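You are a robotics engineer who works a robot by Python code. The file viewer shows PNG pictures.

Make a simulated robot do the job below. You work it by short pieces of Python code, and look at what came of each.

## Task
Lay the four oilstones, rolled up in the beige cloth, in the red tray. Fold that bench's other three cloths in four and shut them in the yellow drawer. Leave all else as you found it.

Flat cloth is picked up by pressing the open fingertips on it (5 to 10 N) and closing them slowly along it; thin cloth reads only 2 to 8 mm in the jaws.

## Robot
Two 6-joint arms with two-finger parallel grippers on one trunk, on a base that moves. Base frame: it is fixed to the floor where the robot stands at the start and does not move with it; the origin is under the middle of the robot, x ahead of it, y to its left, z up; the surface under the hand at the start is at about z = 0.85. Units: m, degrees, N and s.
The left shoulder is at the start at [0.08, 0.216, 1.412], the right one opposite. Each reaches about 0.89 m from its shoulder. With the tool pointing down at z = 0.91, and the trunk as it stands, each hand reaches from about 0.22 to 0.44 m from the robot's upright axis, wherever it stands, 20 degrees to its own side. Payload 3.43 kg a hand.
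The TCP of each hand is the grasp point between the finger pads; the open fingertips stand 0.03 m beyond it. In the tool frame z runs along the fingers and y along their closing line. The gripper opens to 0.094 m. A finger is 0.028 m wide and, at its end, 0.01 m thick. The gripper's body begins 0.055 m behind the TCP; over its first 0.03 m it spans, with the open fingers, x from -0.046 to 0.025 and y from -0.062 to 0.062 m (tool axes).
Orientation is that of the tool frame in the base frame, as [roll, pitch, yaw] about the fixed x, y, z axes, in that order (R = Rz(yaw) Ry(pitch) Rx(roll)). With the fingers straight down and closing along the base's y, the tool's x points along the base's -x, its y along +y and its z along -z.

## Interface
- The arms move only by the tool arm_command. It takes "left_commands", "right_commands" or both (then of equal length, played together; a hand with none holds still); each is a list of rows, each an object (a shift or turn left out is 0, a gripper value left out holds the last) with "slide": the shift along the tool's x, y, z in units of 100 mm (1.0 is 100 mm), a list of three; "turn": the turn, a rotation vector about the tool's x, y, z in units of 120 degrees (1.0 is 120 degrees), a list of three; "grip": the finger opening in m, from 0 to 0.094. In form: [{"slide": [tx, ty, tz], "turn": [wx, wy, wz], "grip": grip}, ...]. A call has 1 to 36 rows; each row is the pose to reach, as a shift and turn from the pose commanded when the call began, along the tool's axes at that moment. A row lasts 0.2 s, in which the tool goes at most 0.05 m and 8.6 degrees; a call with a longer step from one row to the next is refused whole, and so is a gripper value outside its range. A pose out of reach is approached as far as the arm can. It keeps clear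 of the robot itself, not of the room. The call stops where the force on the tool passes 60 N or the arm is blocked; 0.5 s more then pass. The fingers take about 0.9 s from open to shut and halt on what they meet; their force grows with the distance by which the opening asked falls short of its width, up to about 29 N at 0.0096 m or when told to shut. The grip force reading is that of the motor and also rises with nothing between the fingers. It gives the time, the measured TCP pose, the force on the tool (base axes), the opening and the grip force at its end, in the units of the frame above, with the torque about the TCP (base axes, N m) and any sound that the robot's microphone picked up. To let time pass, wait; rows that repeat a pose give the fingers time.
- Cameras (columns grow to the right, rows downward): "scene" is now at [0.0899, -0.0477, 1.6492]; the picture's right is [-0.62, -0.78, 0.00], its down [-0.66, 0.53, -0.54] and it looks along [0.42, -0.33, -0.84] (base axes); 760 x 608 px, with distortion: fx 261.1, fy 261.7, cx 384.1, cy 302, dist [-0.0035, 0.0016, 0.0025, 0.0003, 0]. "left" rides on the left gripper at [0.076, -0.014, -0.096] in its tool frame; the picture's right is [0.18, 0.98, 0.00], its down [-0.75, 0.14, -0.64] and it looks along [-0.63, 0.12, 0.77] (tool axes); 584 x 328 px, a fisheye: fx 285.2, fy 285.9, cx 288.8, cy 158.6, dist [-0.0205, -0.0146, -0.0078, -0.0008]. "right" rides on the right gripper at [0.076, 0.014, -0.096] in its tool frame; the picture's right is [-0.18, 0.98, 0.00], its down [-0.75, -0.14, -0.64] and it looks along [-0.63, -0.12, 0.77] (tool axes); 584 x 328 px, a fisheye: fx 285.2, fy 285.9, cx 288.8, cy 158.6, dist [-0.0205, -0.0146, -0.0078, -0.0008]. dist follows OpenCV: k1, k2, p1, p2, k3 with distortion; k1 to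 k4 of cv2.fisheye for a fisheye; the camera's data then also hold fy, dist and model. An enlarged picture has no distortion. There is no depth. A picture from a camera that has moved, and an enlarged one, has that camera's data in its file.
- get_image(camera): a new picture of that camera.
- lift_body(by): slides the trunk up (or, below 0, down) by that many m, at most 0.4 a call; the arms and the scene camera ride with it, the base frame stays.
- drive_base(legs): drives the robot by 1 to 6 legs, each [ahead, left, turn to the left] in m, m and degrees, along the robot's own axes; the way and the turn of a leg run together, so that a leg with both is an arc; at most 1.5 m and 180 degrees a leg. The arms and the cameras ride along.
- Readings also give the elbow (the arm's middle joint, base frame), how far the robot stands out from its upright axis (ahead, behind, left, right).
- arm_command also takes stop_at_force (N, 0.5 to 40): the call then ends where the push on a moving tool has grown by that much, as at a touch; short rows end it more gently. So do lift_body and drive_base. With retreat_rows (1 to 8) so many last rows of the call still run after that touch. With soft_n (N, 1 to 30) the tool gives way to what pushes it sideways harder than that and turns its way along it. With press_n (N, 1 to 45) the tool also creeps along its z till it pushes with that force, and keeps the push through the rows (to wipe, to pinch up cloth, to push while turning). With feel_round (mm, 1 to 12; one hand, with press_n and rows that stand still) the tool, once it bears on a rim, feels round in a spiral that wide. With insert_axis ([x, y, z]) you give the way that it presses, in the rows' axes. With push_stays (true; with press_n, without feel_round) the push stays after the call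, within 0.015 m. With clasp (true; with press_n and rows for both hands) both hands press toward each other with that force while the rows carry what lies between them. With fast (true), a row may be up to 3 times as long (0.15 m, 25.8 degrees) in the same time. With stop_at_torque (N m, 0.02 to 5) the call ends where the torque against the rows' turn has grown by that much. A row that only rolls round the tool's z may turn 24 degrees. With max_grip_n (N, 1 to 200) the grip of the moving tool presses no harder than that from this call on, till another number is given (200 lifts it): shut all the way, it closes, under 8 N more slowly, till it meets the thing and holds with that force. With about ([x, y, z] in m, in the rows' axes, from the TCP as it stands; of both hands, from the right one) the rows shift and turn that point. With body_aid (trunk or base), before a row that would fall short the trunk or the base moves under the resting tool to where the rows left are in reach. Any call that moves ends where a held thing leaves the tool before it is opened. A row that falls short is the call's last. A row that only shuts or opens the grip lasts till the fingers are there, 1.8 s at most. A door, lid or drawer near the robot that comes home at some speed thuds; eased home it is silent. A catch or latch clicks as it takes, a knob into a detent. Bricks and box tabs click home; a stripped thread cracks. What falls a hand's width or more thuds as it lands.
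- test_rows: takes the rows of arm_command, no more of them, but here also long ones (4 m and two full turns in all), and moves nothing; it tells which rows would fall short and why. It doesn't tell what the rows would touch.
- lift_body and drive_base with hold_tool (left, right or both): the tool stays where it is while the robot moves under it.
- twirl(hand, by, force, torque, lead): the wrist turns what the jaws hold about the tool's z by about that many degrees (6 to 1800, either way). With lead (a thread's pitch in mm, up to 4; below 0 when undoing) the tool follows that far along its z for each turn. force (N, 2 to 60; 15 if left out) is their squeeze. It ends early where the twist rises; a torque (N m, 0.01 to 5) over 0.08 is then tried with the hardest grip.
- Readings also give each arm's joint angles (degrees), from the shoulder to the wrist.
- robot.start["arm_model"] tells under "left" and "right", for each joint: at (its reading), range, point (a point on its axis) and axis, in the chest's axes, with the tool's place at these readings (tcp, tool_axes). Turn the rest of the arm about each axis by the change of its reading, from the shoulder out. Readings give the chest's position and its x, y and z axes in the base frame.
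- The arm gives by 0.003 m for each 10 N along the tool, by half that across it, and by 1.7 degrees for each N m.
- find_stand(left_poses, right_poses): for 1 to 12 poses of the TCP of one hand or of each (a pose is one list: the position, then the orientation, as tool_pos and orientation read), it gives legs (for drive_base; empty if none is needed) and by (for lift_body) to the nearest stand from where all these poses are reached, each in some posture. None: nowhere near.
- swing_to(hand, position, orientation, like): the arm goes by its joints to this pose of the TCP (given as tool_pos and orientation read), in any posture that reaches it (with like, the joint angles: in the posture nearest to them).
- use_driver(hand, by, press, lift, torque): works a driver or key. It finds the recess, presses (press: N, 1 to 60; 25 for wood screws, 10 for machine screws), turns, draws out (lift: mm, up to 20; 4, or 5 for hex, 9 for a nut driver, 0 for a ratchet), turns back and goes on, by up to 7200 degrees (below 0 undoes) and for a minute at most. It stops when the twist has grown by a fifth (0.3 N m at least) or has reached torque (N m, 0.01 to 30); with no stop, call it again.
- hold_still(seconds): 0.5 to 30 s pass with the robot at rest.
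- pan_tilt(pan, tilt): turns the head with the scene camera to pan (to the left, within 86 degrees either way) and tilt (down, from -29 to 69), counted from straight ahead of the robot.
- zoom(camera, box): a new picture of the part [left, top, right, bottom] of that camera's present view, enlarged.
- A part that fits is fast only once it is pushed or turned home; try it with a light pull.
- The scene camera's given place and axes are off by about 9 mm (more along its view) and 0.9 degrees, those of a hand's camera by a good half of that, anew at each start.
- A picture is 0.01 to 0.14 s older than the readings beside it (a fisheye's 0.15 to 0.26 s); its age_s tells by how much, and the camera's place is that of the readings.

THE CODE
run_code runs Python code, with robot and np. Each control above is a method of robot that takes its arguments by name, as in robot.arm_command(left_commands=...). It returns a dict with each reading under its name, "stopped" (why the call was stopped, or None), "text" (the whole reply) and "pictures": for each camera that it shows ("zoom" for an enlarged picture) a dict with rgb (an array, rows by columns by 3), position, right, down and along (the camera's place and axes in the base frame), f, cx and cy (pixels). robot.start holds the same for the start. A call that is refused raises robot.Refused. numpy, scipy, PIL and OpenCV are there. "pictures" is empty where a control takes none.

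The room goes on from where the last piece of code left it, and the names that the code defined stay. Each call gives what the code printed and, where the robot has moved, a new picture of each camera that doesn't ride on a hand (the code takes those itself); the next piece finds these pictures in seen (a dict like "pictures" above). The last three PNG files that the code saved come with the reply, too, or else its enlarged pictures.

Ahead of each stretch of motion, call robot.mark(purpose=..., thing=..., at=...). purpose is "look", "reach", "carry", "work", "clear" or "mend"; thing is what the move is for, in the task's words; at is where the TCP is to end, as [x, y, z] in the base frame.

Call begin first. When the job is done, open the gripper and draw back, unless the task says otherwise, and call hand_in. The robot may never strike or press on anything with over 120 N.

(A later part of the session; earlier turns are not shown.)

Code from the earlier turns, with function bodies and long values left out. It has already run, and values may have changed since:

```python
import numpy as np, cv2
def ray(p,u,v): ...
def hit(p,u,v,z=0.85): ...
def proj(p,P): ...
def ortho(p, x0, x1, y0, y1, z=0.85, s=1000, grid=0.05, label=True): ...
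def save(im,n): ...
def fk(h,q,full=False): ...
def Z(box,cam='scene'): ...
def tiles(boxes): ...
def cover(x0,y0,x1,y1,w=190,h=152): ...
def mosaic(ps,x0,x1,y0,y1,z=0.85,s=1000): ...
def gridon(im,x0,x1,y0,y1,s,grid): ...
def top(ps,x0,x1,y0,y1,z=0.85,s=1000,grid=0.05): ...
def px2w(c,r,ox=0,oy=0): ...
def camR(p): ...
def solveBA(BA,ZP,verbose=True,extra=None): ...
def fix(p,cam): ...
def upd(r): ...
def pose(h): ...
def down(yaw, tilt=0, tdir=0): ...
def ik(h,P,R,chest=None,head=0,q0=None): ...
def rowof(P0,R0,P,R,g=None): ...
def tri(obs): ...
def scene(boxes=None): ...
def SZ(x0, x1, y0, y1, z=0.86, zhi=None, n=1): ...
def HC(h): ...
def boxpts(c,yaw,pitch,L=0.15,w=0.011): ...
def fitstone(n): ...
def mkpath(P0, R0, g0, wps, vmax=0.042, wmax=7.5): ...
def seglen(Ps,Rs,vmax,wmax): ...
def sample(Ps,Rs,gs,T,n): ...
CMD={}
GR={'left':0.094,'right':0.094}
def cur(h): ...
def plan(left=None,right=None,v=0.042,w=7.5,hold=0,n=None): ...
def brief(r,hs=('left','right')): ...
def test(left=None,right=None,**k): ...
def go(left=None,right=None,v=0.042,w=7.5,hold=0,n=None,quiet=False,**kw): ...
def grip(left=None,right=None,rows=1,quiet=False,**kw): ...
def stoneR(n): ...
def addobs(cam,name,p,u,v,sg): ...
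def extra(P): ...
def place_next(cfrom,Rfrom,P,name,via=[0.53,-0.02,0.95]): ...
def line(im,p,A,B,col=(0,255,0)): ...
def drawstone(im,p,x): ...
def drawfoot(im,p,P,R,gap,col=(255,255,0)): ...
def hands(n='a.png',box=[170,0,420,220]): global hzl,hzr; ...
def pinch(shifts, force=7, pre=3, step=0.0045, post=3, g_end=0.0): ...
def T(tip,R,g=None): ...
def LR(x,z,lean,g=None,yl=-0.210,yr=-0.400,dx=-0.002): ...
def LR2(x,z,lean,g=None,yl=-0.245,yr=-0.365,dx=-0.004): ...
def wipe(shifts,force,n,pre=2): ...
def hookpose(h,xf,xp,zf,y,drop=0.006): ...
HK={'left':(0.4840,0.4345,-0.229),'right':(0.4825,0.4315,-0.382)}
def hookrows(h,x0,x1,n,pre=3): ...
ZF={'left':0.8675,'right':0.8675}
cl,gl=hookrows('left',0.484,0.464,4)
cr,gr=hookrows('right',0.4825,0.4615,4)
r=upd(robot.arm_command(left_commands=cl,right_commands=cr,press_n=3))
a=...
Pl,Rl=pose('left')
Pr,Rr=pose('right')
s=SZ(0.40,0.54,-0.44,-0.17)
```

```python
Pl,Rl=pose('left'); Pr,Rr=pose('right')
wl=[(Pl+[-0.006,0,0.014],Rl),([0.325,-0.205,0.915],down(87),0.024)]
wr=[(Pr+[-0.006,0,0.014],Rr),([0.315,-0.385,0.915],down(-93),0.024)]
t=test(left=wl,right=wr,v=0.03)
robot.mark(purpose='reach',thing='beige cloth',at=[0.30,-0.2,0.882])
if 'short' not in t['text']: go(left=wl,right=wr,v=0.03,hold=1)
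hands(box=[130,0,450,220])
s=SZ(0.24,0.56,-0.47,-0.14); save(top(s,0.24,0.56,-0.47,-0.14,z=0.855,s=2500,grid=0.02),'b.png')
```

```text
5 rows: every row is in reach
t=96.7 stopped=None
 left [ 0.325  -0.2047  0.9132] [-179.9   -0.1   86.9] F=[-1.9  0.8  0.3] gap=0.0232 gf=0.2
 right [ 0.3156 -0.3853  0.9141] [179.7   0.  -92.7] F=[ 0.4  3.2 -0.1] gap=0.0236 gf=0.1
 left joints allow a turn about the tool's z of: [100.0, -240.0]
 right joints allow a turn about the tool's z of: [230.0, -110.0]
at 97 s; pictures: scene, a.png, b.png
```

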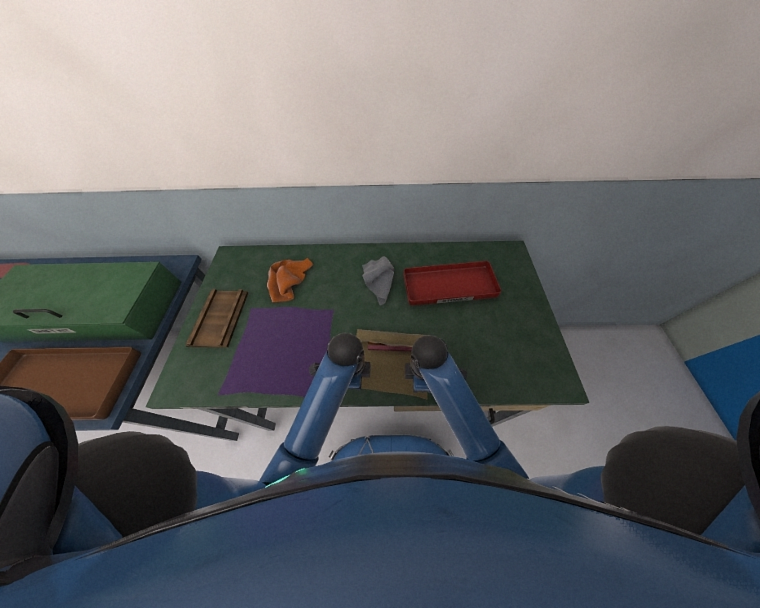

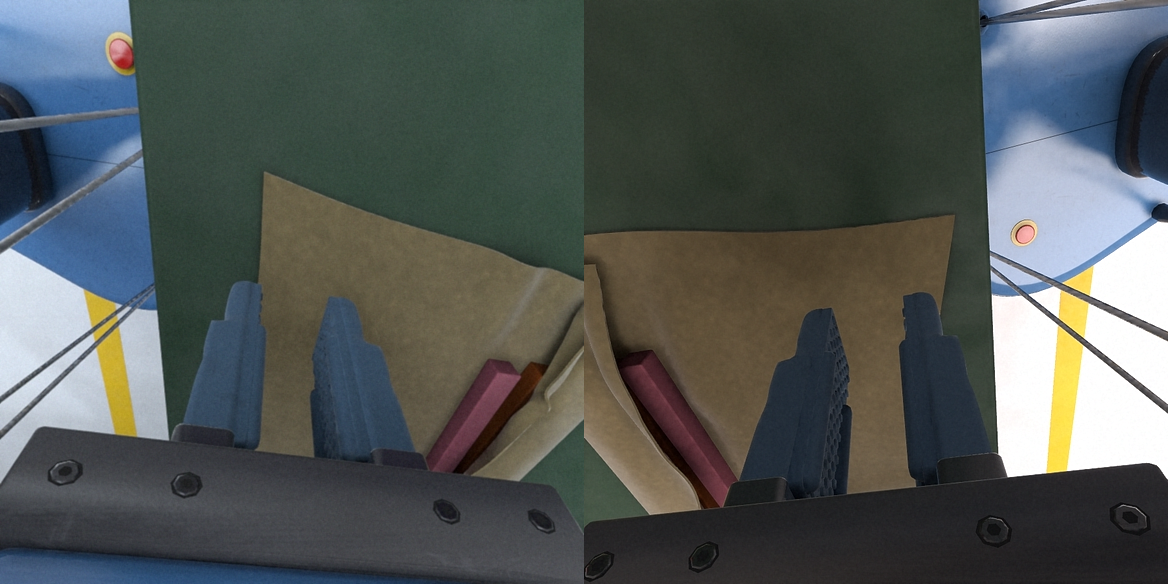

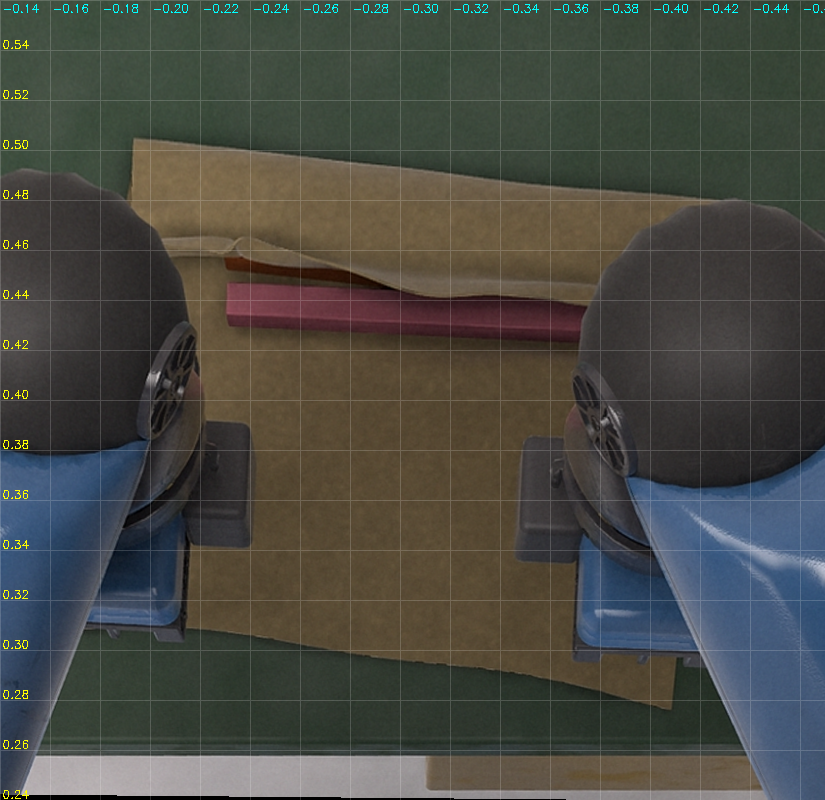

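```python
Rs=down(84); P=np.array([0.4645,-0.272,0.8855])
robot.mark(purpose='mend',thing='oilstones',at=list(P))
go(left=[(P+[-0.008,0.005,0.026],Rs,0.086)],v=0.03,hold=2,quiet=True)
go(left=[(P,Rs)],v=0.012,quiet=True)
def slowgrip(gs,**kw):
    # gs: hand -> list of openings, one a row; a hair of shift keeps each row at 0.2 s
    c={h+'_commands':[{'slide':[0,0,0.001*((i%2)*1.0)],'grip':float(g)} for i,g in enumerate(v)] for h,v in gs.items()}
    r=upd(robot.arm_command(**c,**kw))
    for h,v in gs.items(): GR[h]=float(v[-1])
    brief(r,list(gs)); return r
slowgrip({'left':[0.076,0.066,0.058,0.051,0.048]})
hzl=fix(Z([130,0,450,220],'left'),'left'); save(hzl['rgb'],'a.png')
s=SZ(0.24,0.56,-0.47,-0.14); save(top(s,0.24,0.56,-0.47,-0.14,z=0.855,s=2500,grid=0.02),'b.png')
```

```text
t=101.3 stopped=None
 left [ 0.4645 -0.2717  0.884 ] [179.8  -0.3  84. ] F=[-0.4  1.9  1.2] gap=0.0524 gf=12.8
 left joints allow a turn about the tool's z of: [100.0, -240.0]
at 102 s; pictures: scene, a.png, b.png
```

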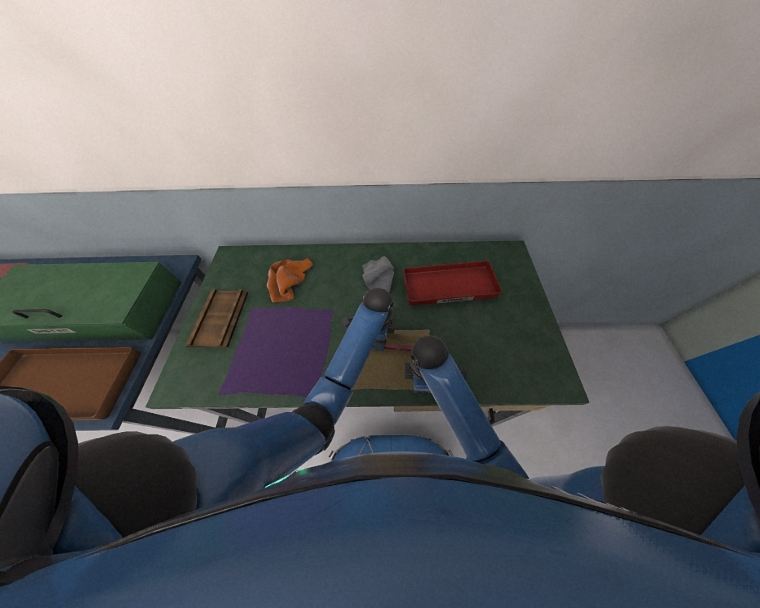

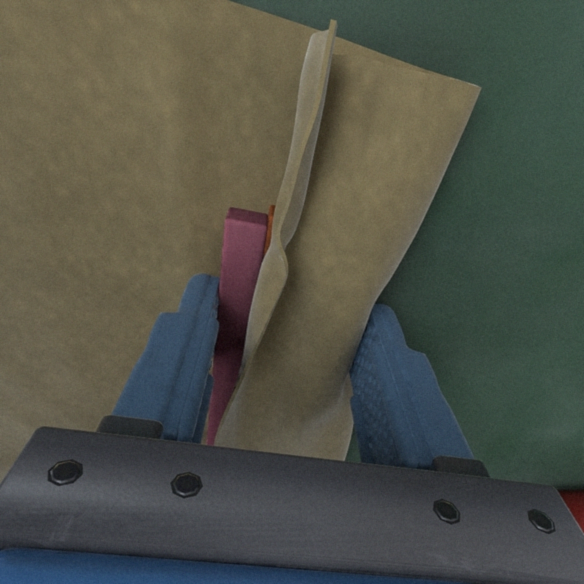

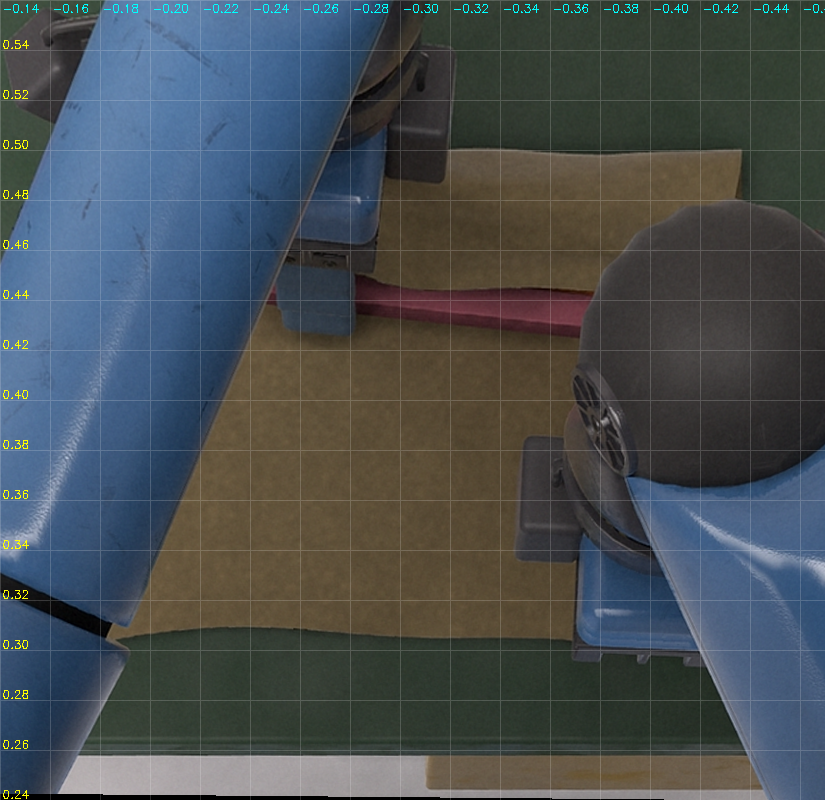

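```python
hzr=fix(Z([60,0,330,260],'right'),'right')
save(np.hstack([top(hzl,0.39,0.53,-0.31,-0.17,z=0.86,s=4000,grid=0.01),top([HC('right'),hzr],0.39,0.53,-0.45,-0.28,z=0.86,s=4000,grid=0.01)]),'a.png')
save(hzr['rgb'],'b.png')
s=SZ(0.41,0.52,-0.45,-0.27); save(s['rgb'],'c.png')
```

```text
at 102 s; pictures: a.png, b.png, c.png
```

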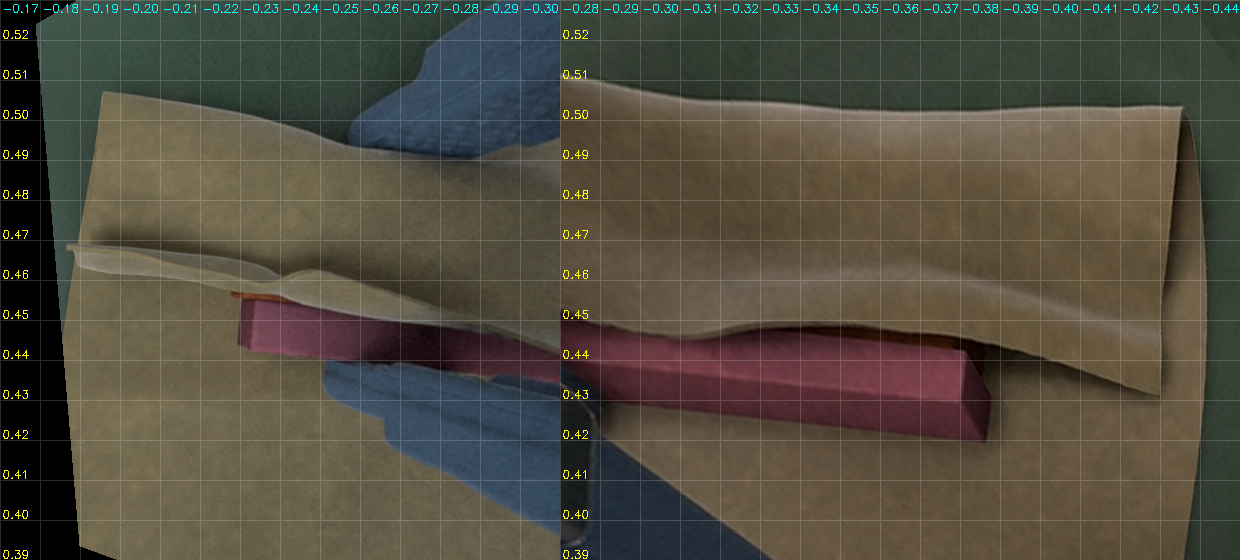

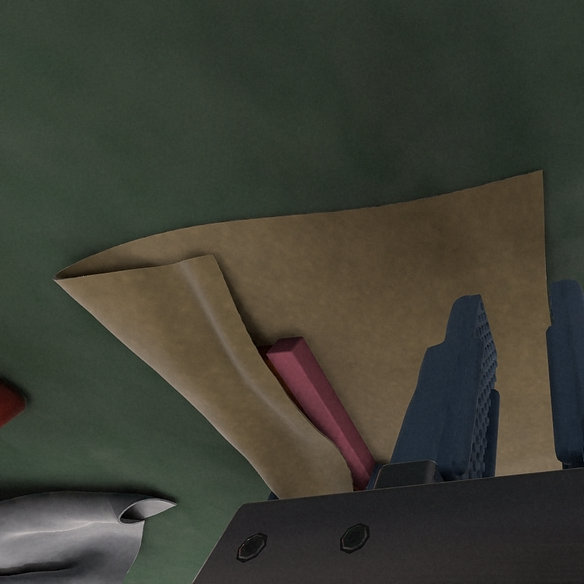

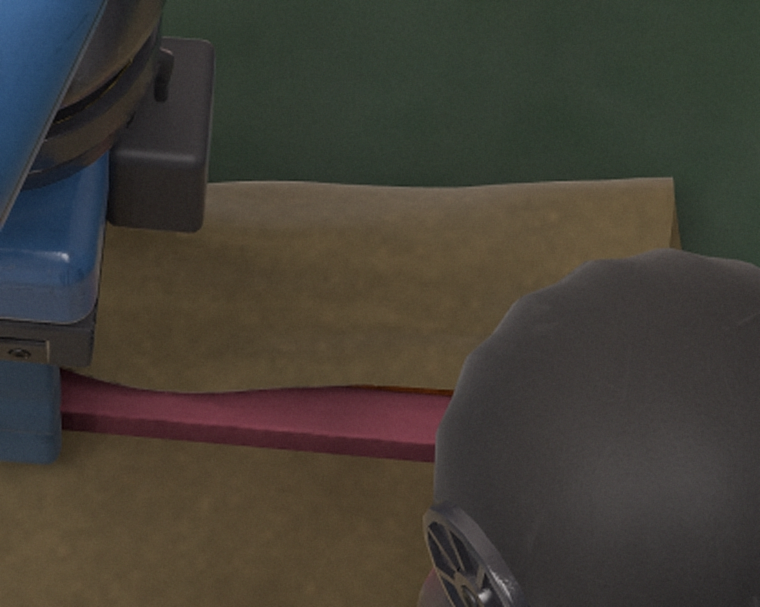

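```python
hr_=HC('right'); hz2=fix(Z([200,0,480,220],'right'),'right')
save(top([hr_,hz2],0.26,0.40,-0.45,-0.30,z=0.8515,s=4000,grid=0.01),'a.png')
P=np.array([0.3195,-0.372,0.8855]); print(ik('right',P,down(-91)))
test(right=[(P,down(-91),0.024)])
```

```text
(array([ -32.,  -11.,    0.,  115.,    0., -104.,  -57.]), 0.0, array([ 0.049, -0.538,  1.049]))
2 rows: every row is in reach
at 102 s; pictures: scene, a.png
```

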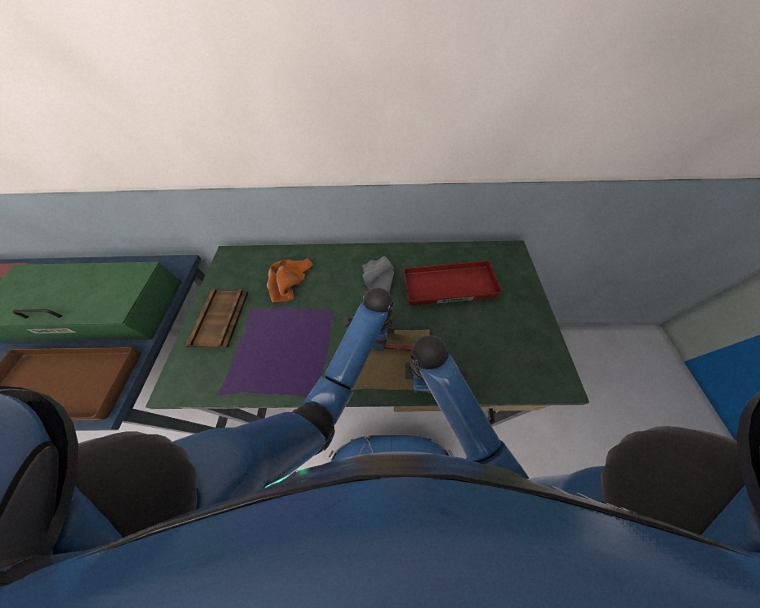

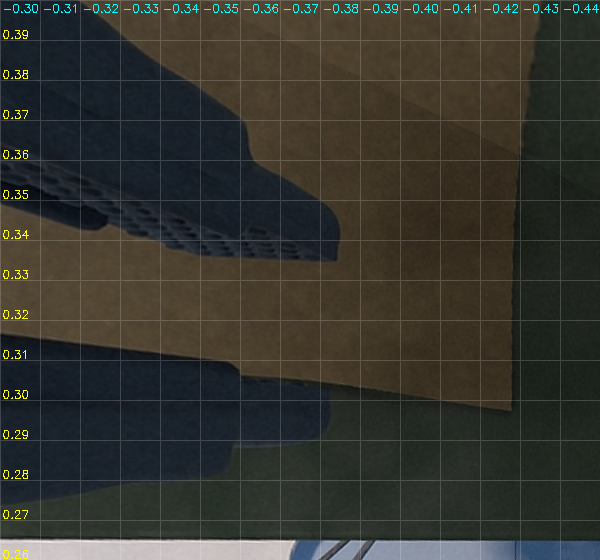

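```python
P=np.array([0.3205,-0.372,0.8845])
robot.mark(purpose='work',thing='beige cloth',at=[0.309,-0.372,0.881])
go(right=[(P,down(-94),0.024)],v=0.02,quiet=True)
pinch({'right':[-0.011,0,0]},force=6,pre=2)
hands(box=[150,0,450,220])
s=SZ(0.24,0.56,-0.47,-0.14); save(top(s,0.24,0.56,-0.47,-0.14,z=0.855,s=2500,grid=0.02),'b.png')
```

```text
t=105.8 stopped=None
 right [ 0.3108 -0.3719  0.8814] [-179.8    0.2  -94. ] F=[4.1 0.8 5.2] gap=0.0023 gf=28.8
 right joints allow a turn about the tool's z of: [220.0, -110.0]
at 106 s; pictures: scene, a.png, b.png
```

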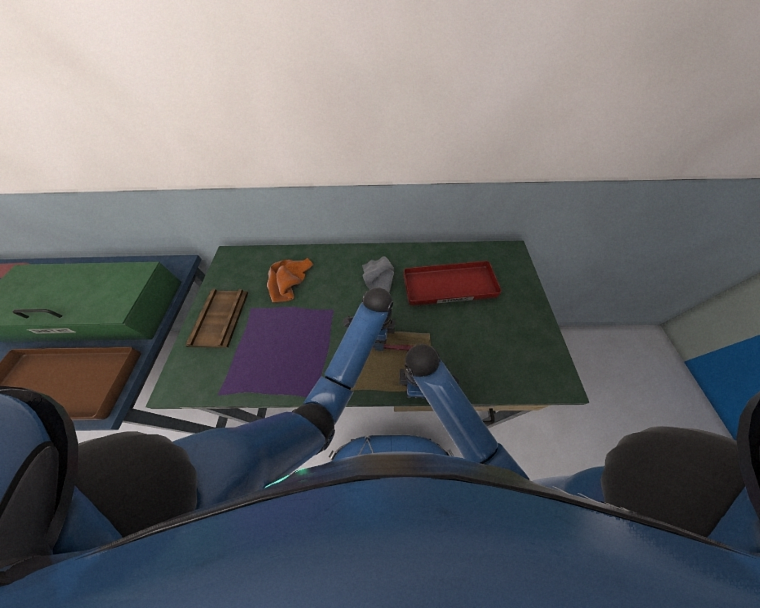

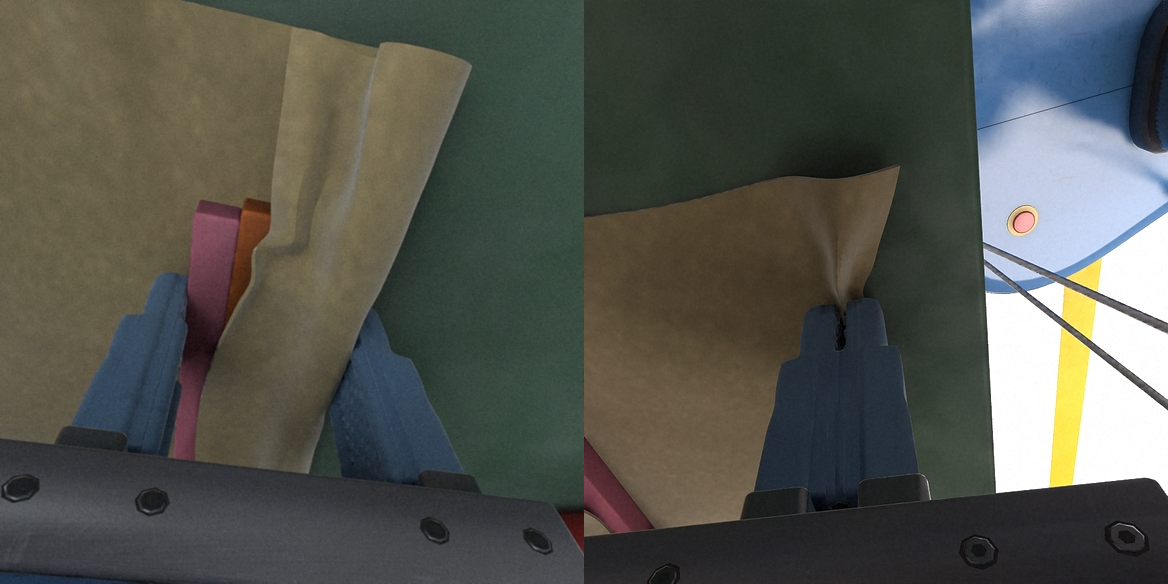

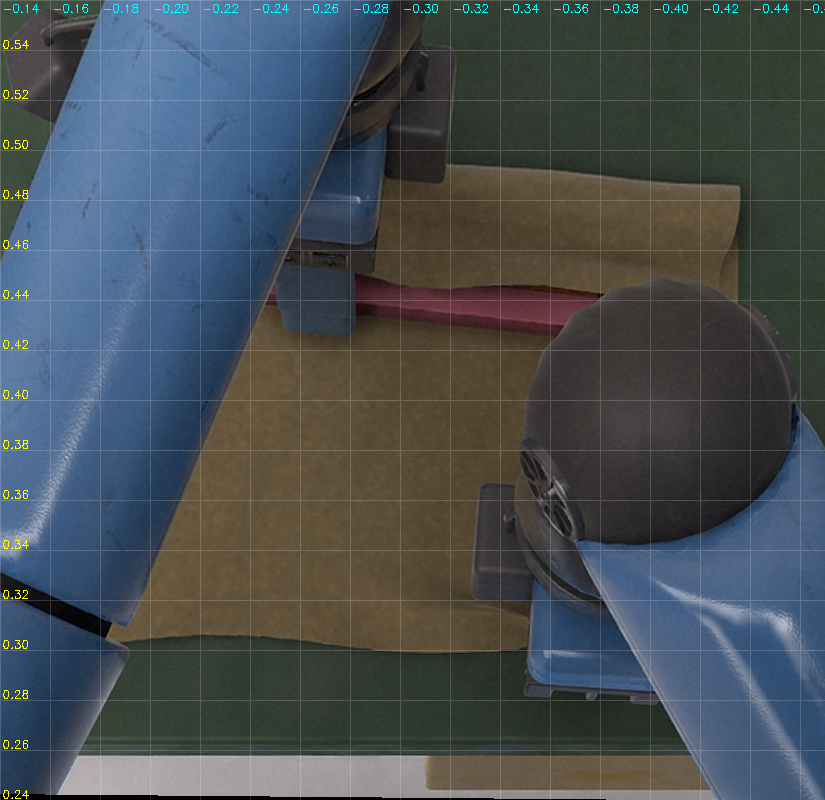

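```python
P0,R0=pose('left')
robot.mark(purpose='reach',thing='beige cloth',at=[0.324,-0.226,0.882])
grip(left=0.066,quiet=True)
P=np.array([0.3235,-0.226,0.8865])
go(left=[(P0+[0,0,0.03],R0),(P+[0.02,0,0.03],down(88),0.024),(P,down(88),0.024)],v=0.03,hold=1)
hands(box=[150,0,450,220])
s=SZ(0.24,0.56,-0.47,-0.14); save(top(s,0.24,0.56,-0.47,-0.14,z=0.855,s=2500,grid=0.02),'b.png')
save(top(hzl,0.28,0.38,-0.28,-0.16,z=0.8515,s=4000,grid=0.01),'c.png')
```

```text
t=108.7 stopped=None
 left [ 0.3241 -0.2251  0.8845] [-179.8    0.    88. ] F=[1.1 0.9 0.8] gap=0.0243 gf=0.0
 left joints allow a turn about the tool's z of: [110.0, -230.0]
at 109 s; pictures: scene, a.png, b.png, c.png
```

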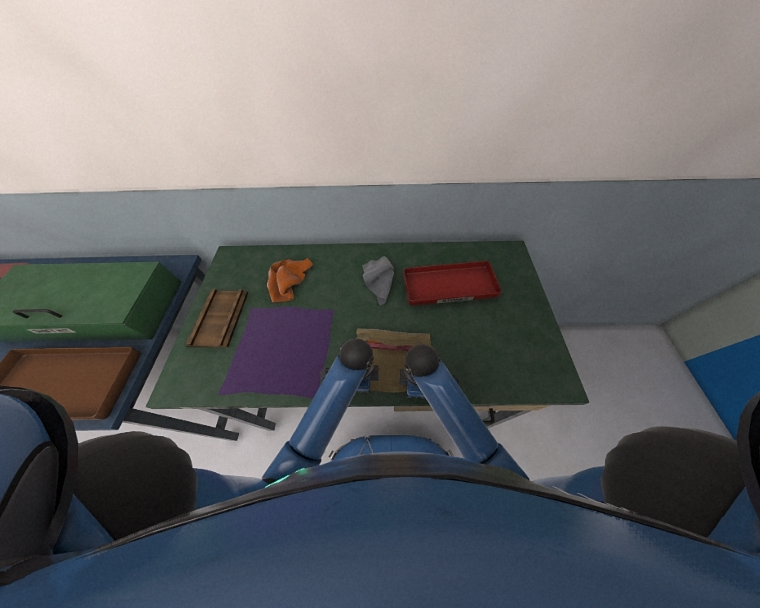

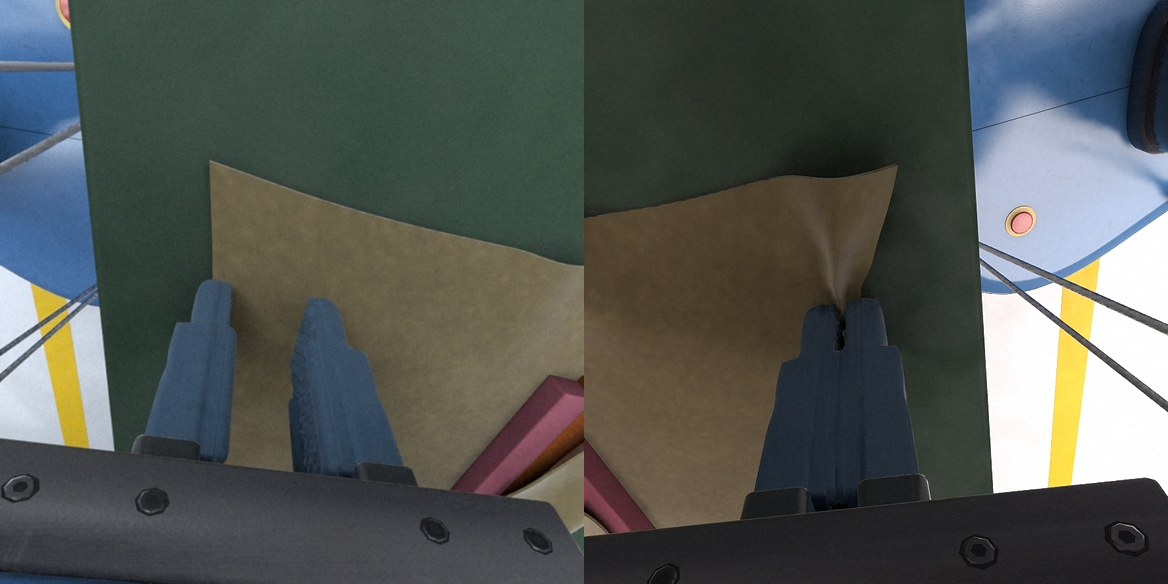

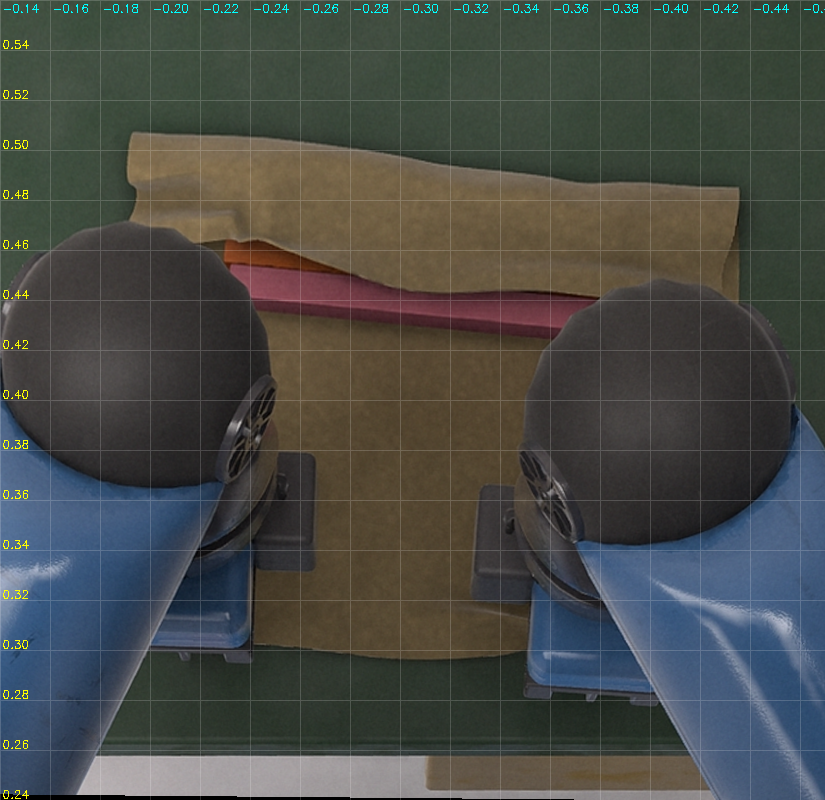

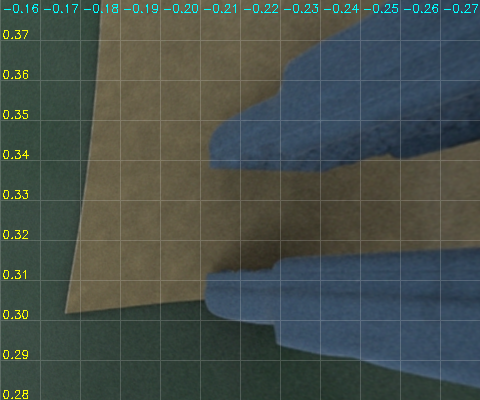

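```python
robot.mark(purpose='work',thing='beige cloth',at=[0.33,-0.226,0.881])
pinch({'left':[0.008,0,0]},force=6,pre=2)
hands(box=[150,0,450,220])
s=SZ(0.24,0.56,-0.47,-0.14); save(top(s,0.24,0.56,-0.47,-0.14,z=0.855,s=2500,grid=0.02),'b.png')
```

```text
t=111.8 stopped=None
 left [ 0.3316 -0.2255  0.8813] [-179.9    0.1   88. ] F=[-3.2  3.5  9.2] gap=0.0027 gf=4.4
 left joints allow a turn about the tool's z of: [100.0, -230.0]
at 112 s; pictures: scene, a.png, b.png
```

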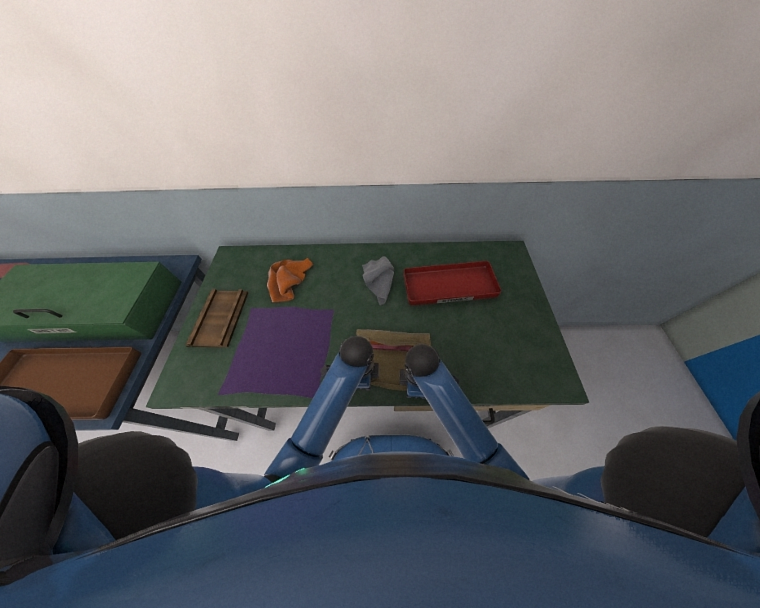

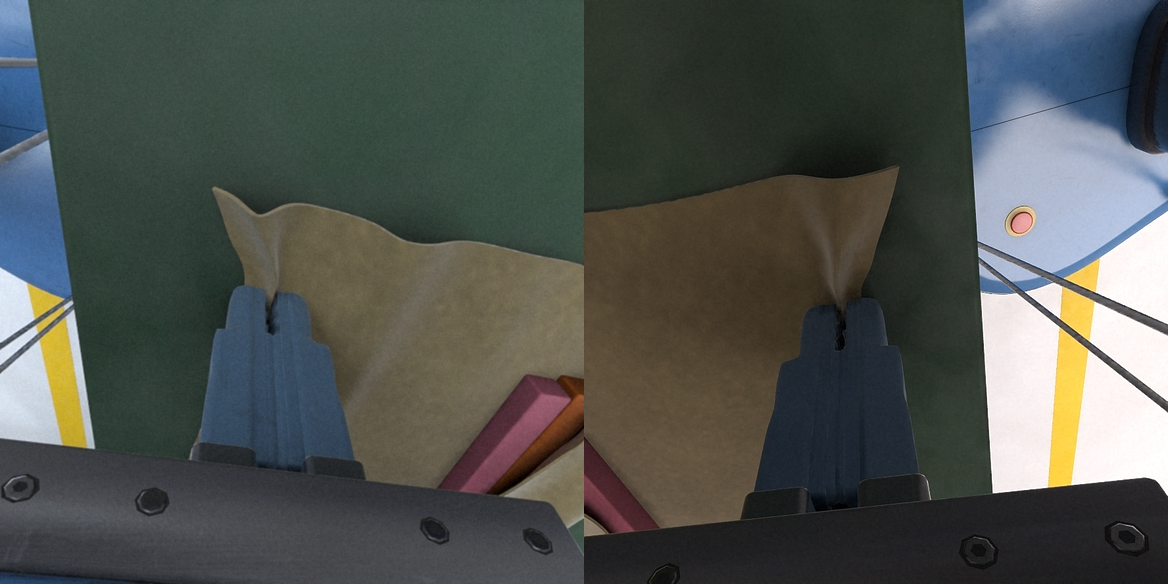

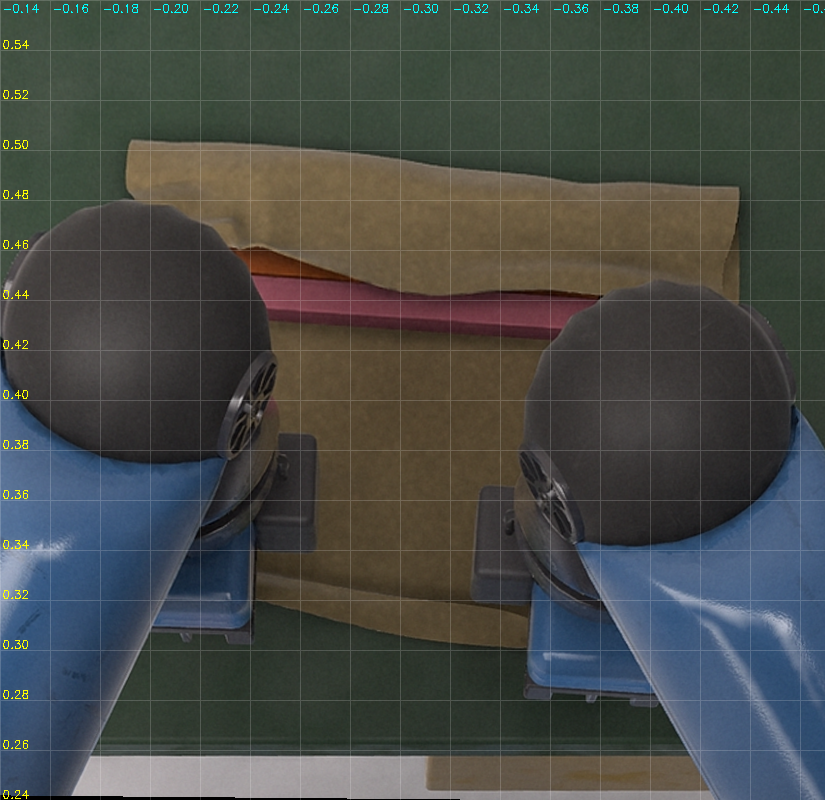

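```python
def plan_grip(c,g=0.0):
    for k in c:
        for row in c[k]: row['grip']=g
    return c
def gohold(left=None,right=None,v=0.042,w=7.5,hold=0,n=None,**kw):
    c,end=plan(left,right,v,w,hold,n); plan_grip(c); r=upd(robot.arm_command(**c,**kw))
    for h,(P,R,g) in end.items():
        GR[h]=0.0
        if r['stopped']: CMD.pop(h,None)
        else: CMD[h]=(P,R)
    brief(r,list(end)); return r
W={}
for h,xp,L,yaw in [('left',0.436,0.103,88),('right',0.4255,0.1135,-94)]:
    P,R=pose(h); y0=P[1]; x0=P[0]; w=[]
    for ph,lean in [(158,3),(130,10),(100,13),(70,12),(42,6),(18,0)]:
        a=np.radians(ph)
        if ph>=90: x=xp+(L-0.004)*np.cos(a); z=0.852+(L-0.004)*np.sin(a)
        else: x=xp+(L-0.017)*np.cos(a); z=0.865+(L-0.017)*np.sin(a)
        w.append(T([x,y0-0.073*(x-x0),z],down(yaw,lean,0)))
    x=xp+L-0.020; w.append(T([x,y0-0.073*(x-x0),0.862],down(yaw,-4,0)))
    W[h]=w; print(h,w[-1][0])
t=test(left=W['left'],right=W['right'],v=0.025)
if 'short' not in t['text']:
    robot.mark(purpose='work',thing='beige cloth',at=list(W['left'][-1][0]))
    gohold(left=W['left'],right=W['right'],v=0.025,hold=1)
    hands(box=[150,0,450,220])
    s=SZ(0.36,0.6,-0.47,-0.14); save(s['rgb'],'b.png')
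```

```text
left [ 0.5211 -0.2392  0.8919]
right [ 0.5211 -0.3871  0.8919]
15 rows: every row is in reach
t=115.2 stopped=None
 left [ 0.5216 -0.2393  0.8895] [-176.2   -0.1   87.9] F=[0.6 1.8 1.4] gap=0.0027 gf=3.8
 right [ 0.5207 -0.3872  0.8888] [175.7  -0.5 -93.8] F=[0.6 0.8 0.6] gap=0.0023 gf=29.3
 left joints allow a turn about the tool's z of: [90.0, -240.0]
 right joints allow a turn about the tool's z of: [240.0, -100.0]
at 115 s; pictures: scene, a.png, b.png
```

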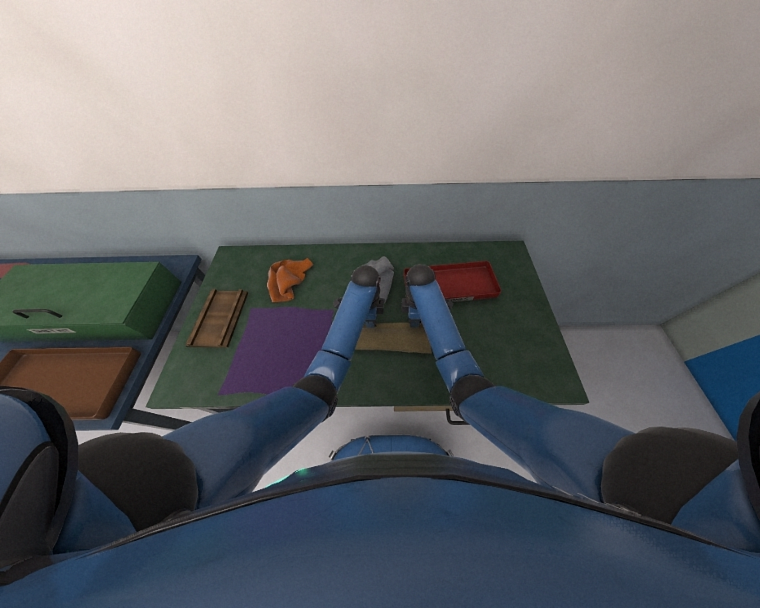

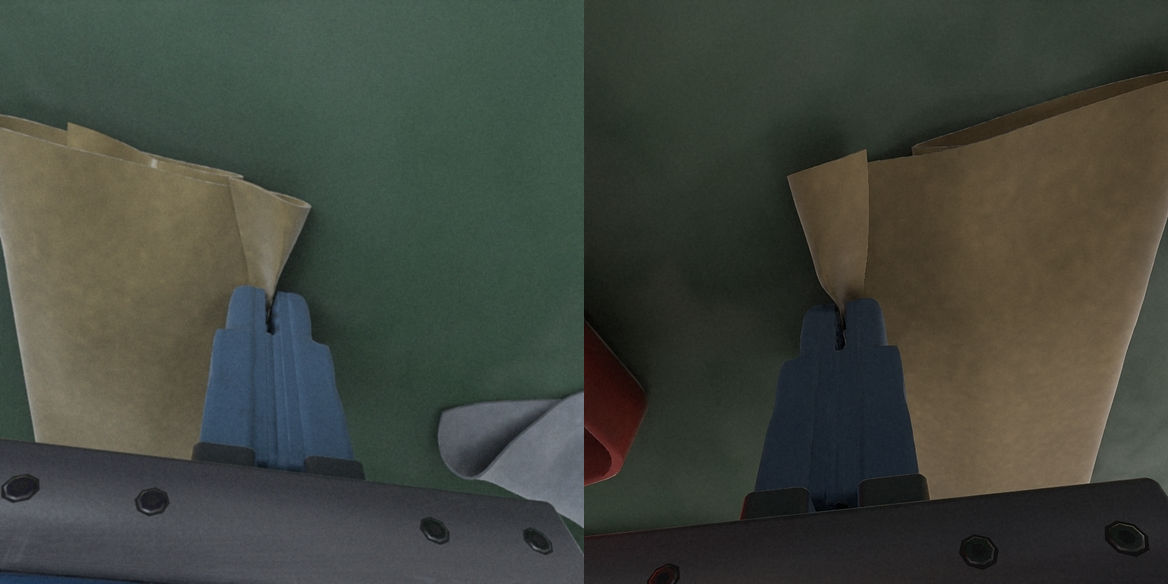

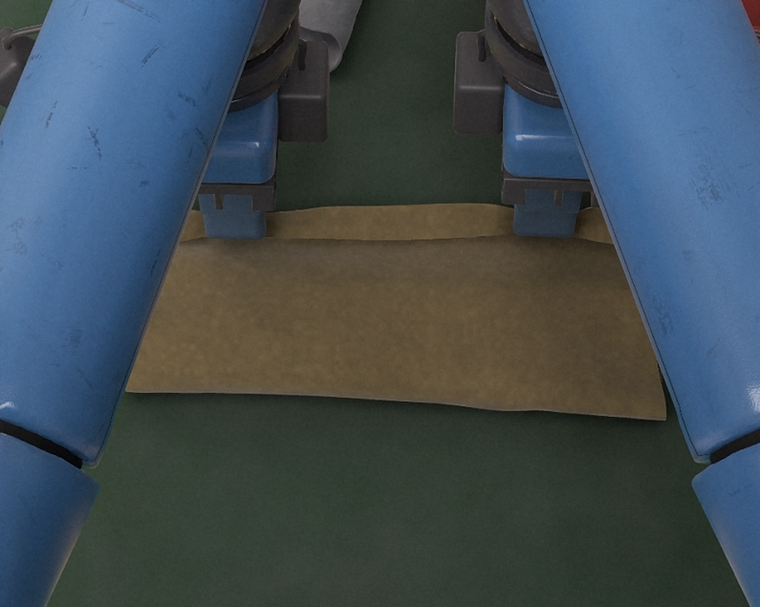

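```python
robot.mark(purpose='clear',thing='beige cloth',at=[0.50,-0.12,0.945])
Pl,Rl=cur('left'); Pr,Rr=cur('right')
grip(left=0.014,right=0.014,quiet=True)
wl=[(Pl+[0.010,0,0.006],Rl,0.02),(Pl+[0.016,0.005,0.035],Rl,0.024),([0.50,-0.10,0.945],down(100),0.024)]
wr=[(Pr+[0.010,0,0.006],Rr,0.02),(Pr+[0.016,0,0.035],Rr,0.03),([0.475,-0.345,0.94],down(-93),0.08)]
go(left=wl,right=wr,v=0.03,hold=1)
hands(box=[130,0,450,220])
s=SZ(0.36,0.6,-0.47,-0.14); save(top(s,0.38,0.58,-0.47,-0.14,z=0.86,s=3000,grid=0.02),'b.png')
```

```text
t=118.4 stopped=None
 left [ 0.4999 -0.1002  0.9428] [179.9   0.  100. ] F=[ 0.5  1.7 -0.7] gap=0.0236 gf=0.1
 right [ 0.4757 -0.3452  0.9367] [179.6  -0.2 -93. ] F=[ 2.   2.2 -0.5] gap=0.0798 gf=0.1
 left joints allow a turn about the tool's z of: [90.0, -250.0]
 right joints allow a turn about the tool's z of: [230.0, -100.0]
at 118 s; pictures: scene, a.png, b.png
```

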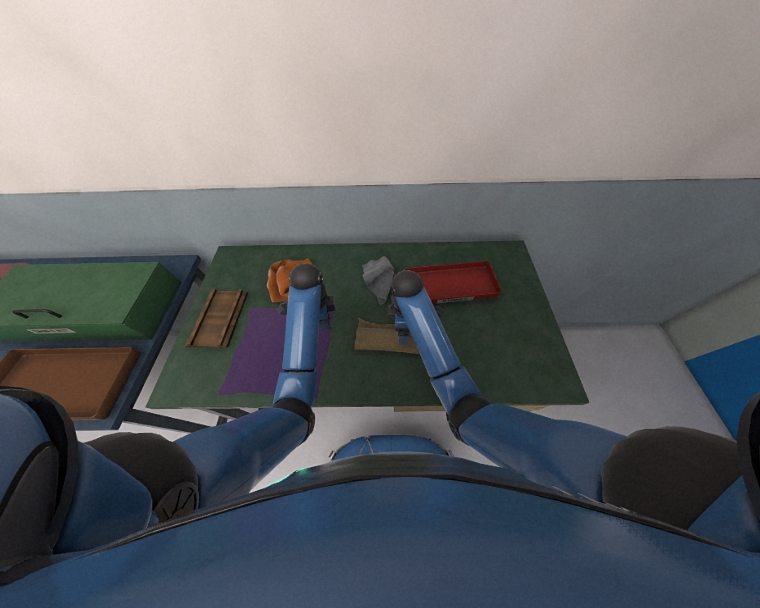

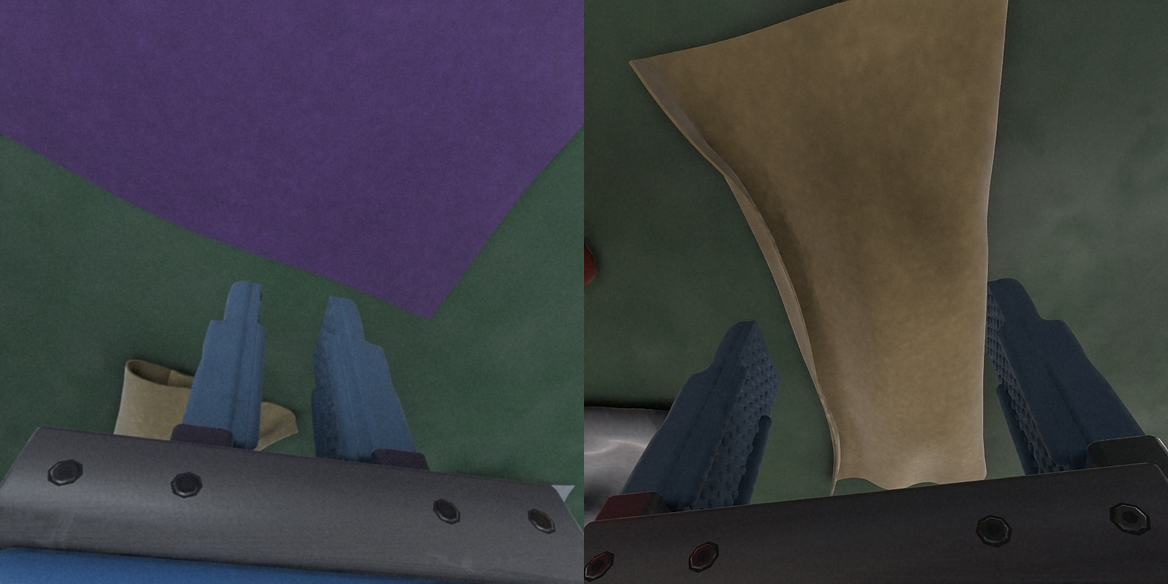

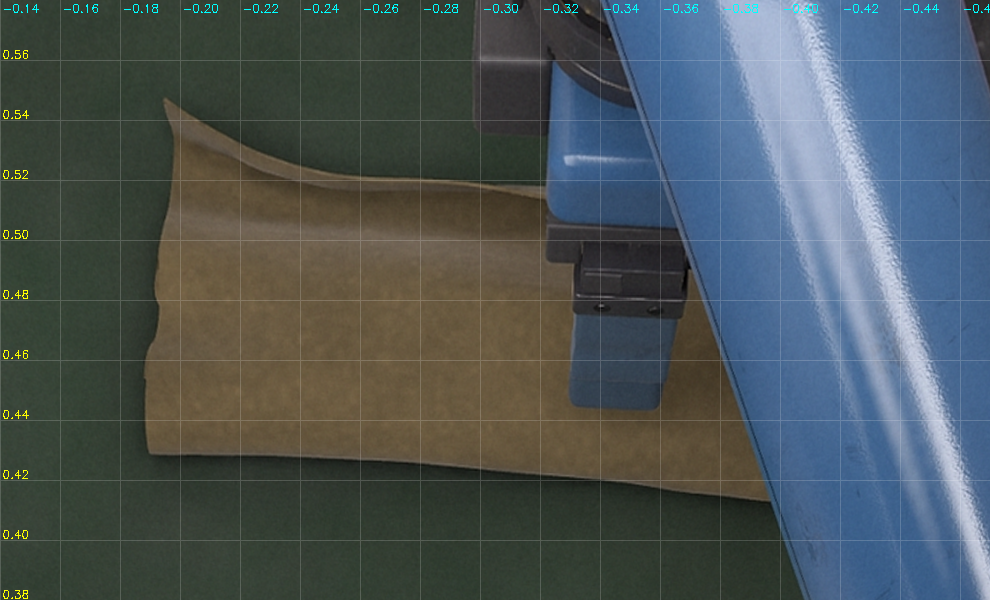

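```python
Rb=down(-94); P=np.array([0.458,-0.305,0.8855])
robot.mark(purpose='reach',thing='roll of oilstones',at=list(P))
go(right=[(P+[0,-0.004,0.026],Rb,0.09),(P,Rb,0.09)],v=0.02,hold=1)
slowgrip({'right':[0.080,0.070,0.061,0.052,0.040]})
hzr=fix(Z([130,0,450,220],'right'),'right'); save(hzr['rgb'],'a.png')
s=SZ(0.36,0.6,-0.47,-0.14); save(s['rgb'],'b.png')
hzl=fix(Z([100,130,340,260],'left'),'left'); save(hzl['rgb'],'c.png')
```

```text
t=119.7 stopped=None
 right [ 0.4583 -0.305   0.8823] [179.5  -0.3 -93.9] F=[ 0.9  2.1 -0.7] gap=0.0897 gf=0.1
 right joints allow a turn about the tool's z of: [220.0, -110.0]
t=122.7 stopped=None
 right [ 0.4576 -0.3055  0.8818] [179.6  -0.2 -93.8] F=[0.4 1.1 0.8] gap=0.0528 gf=28.7
 right joints allow a turn about the tool's z of: [220.0, -110.0]
at 125 s; pictures: scene, a.png, b.png, c.png
```

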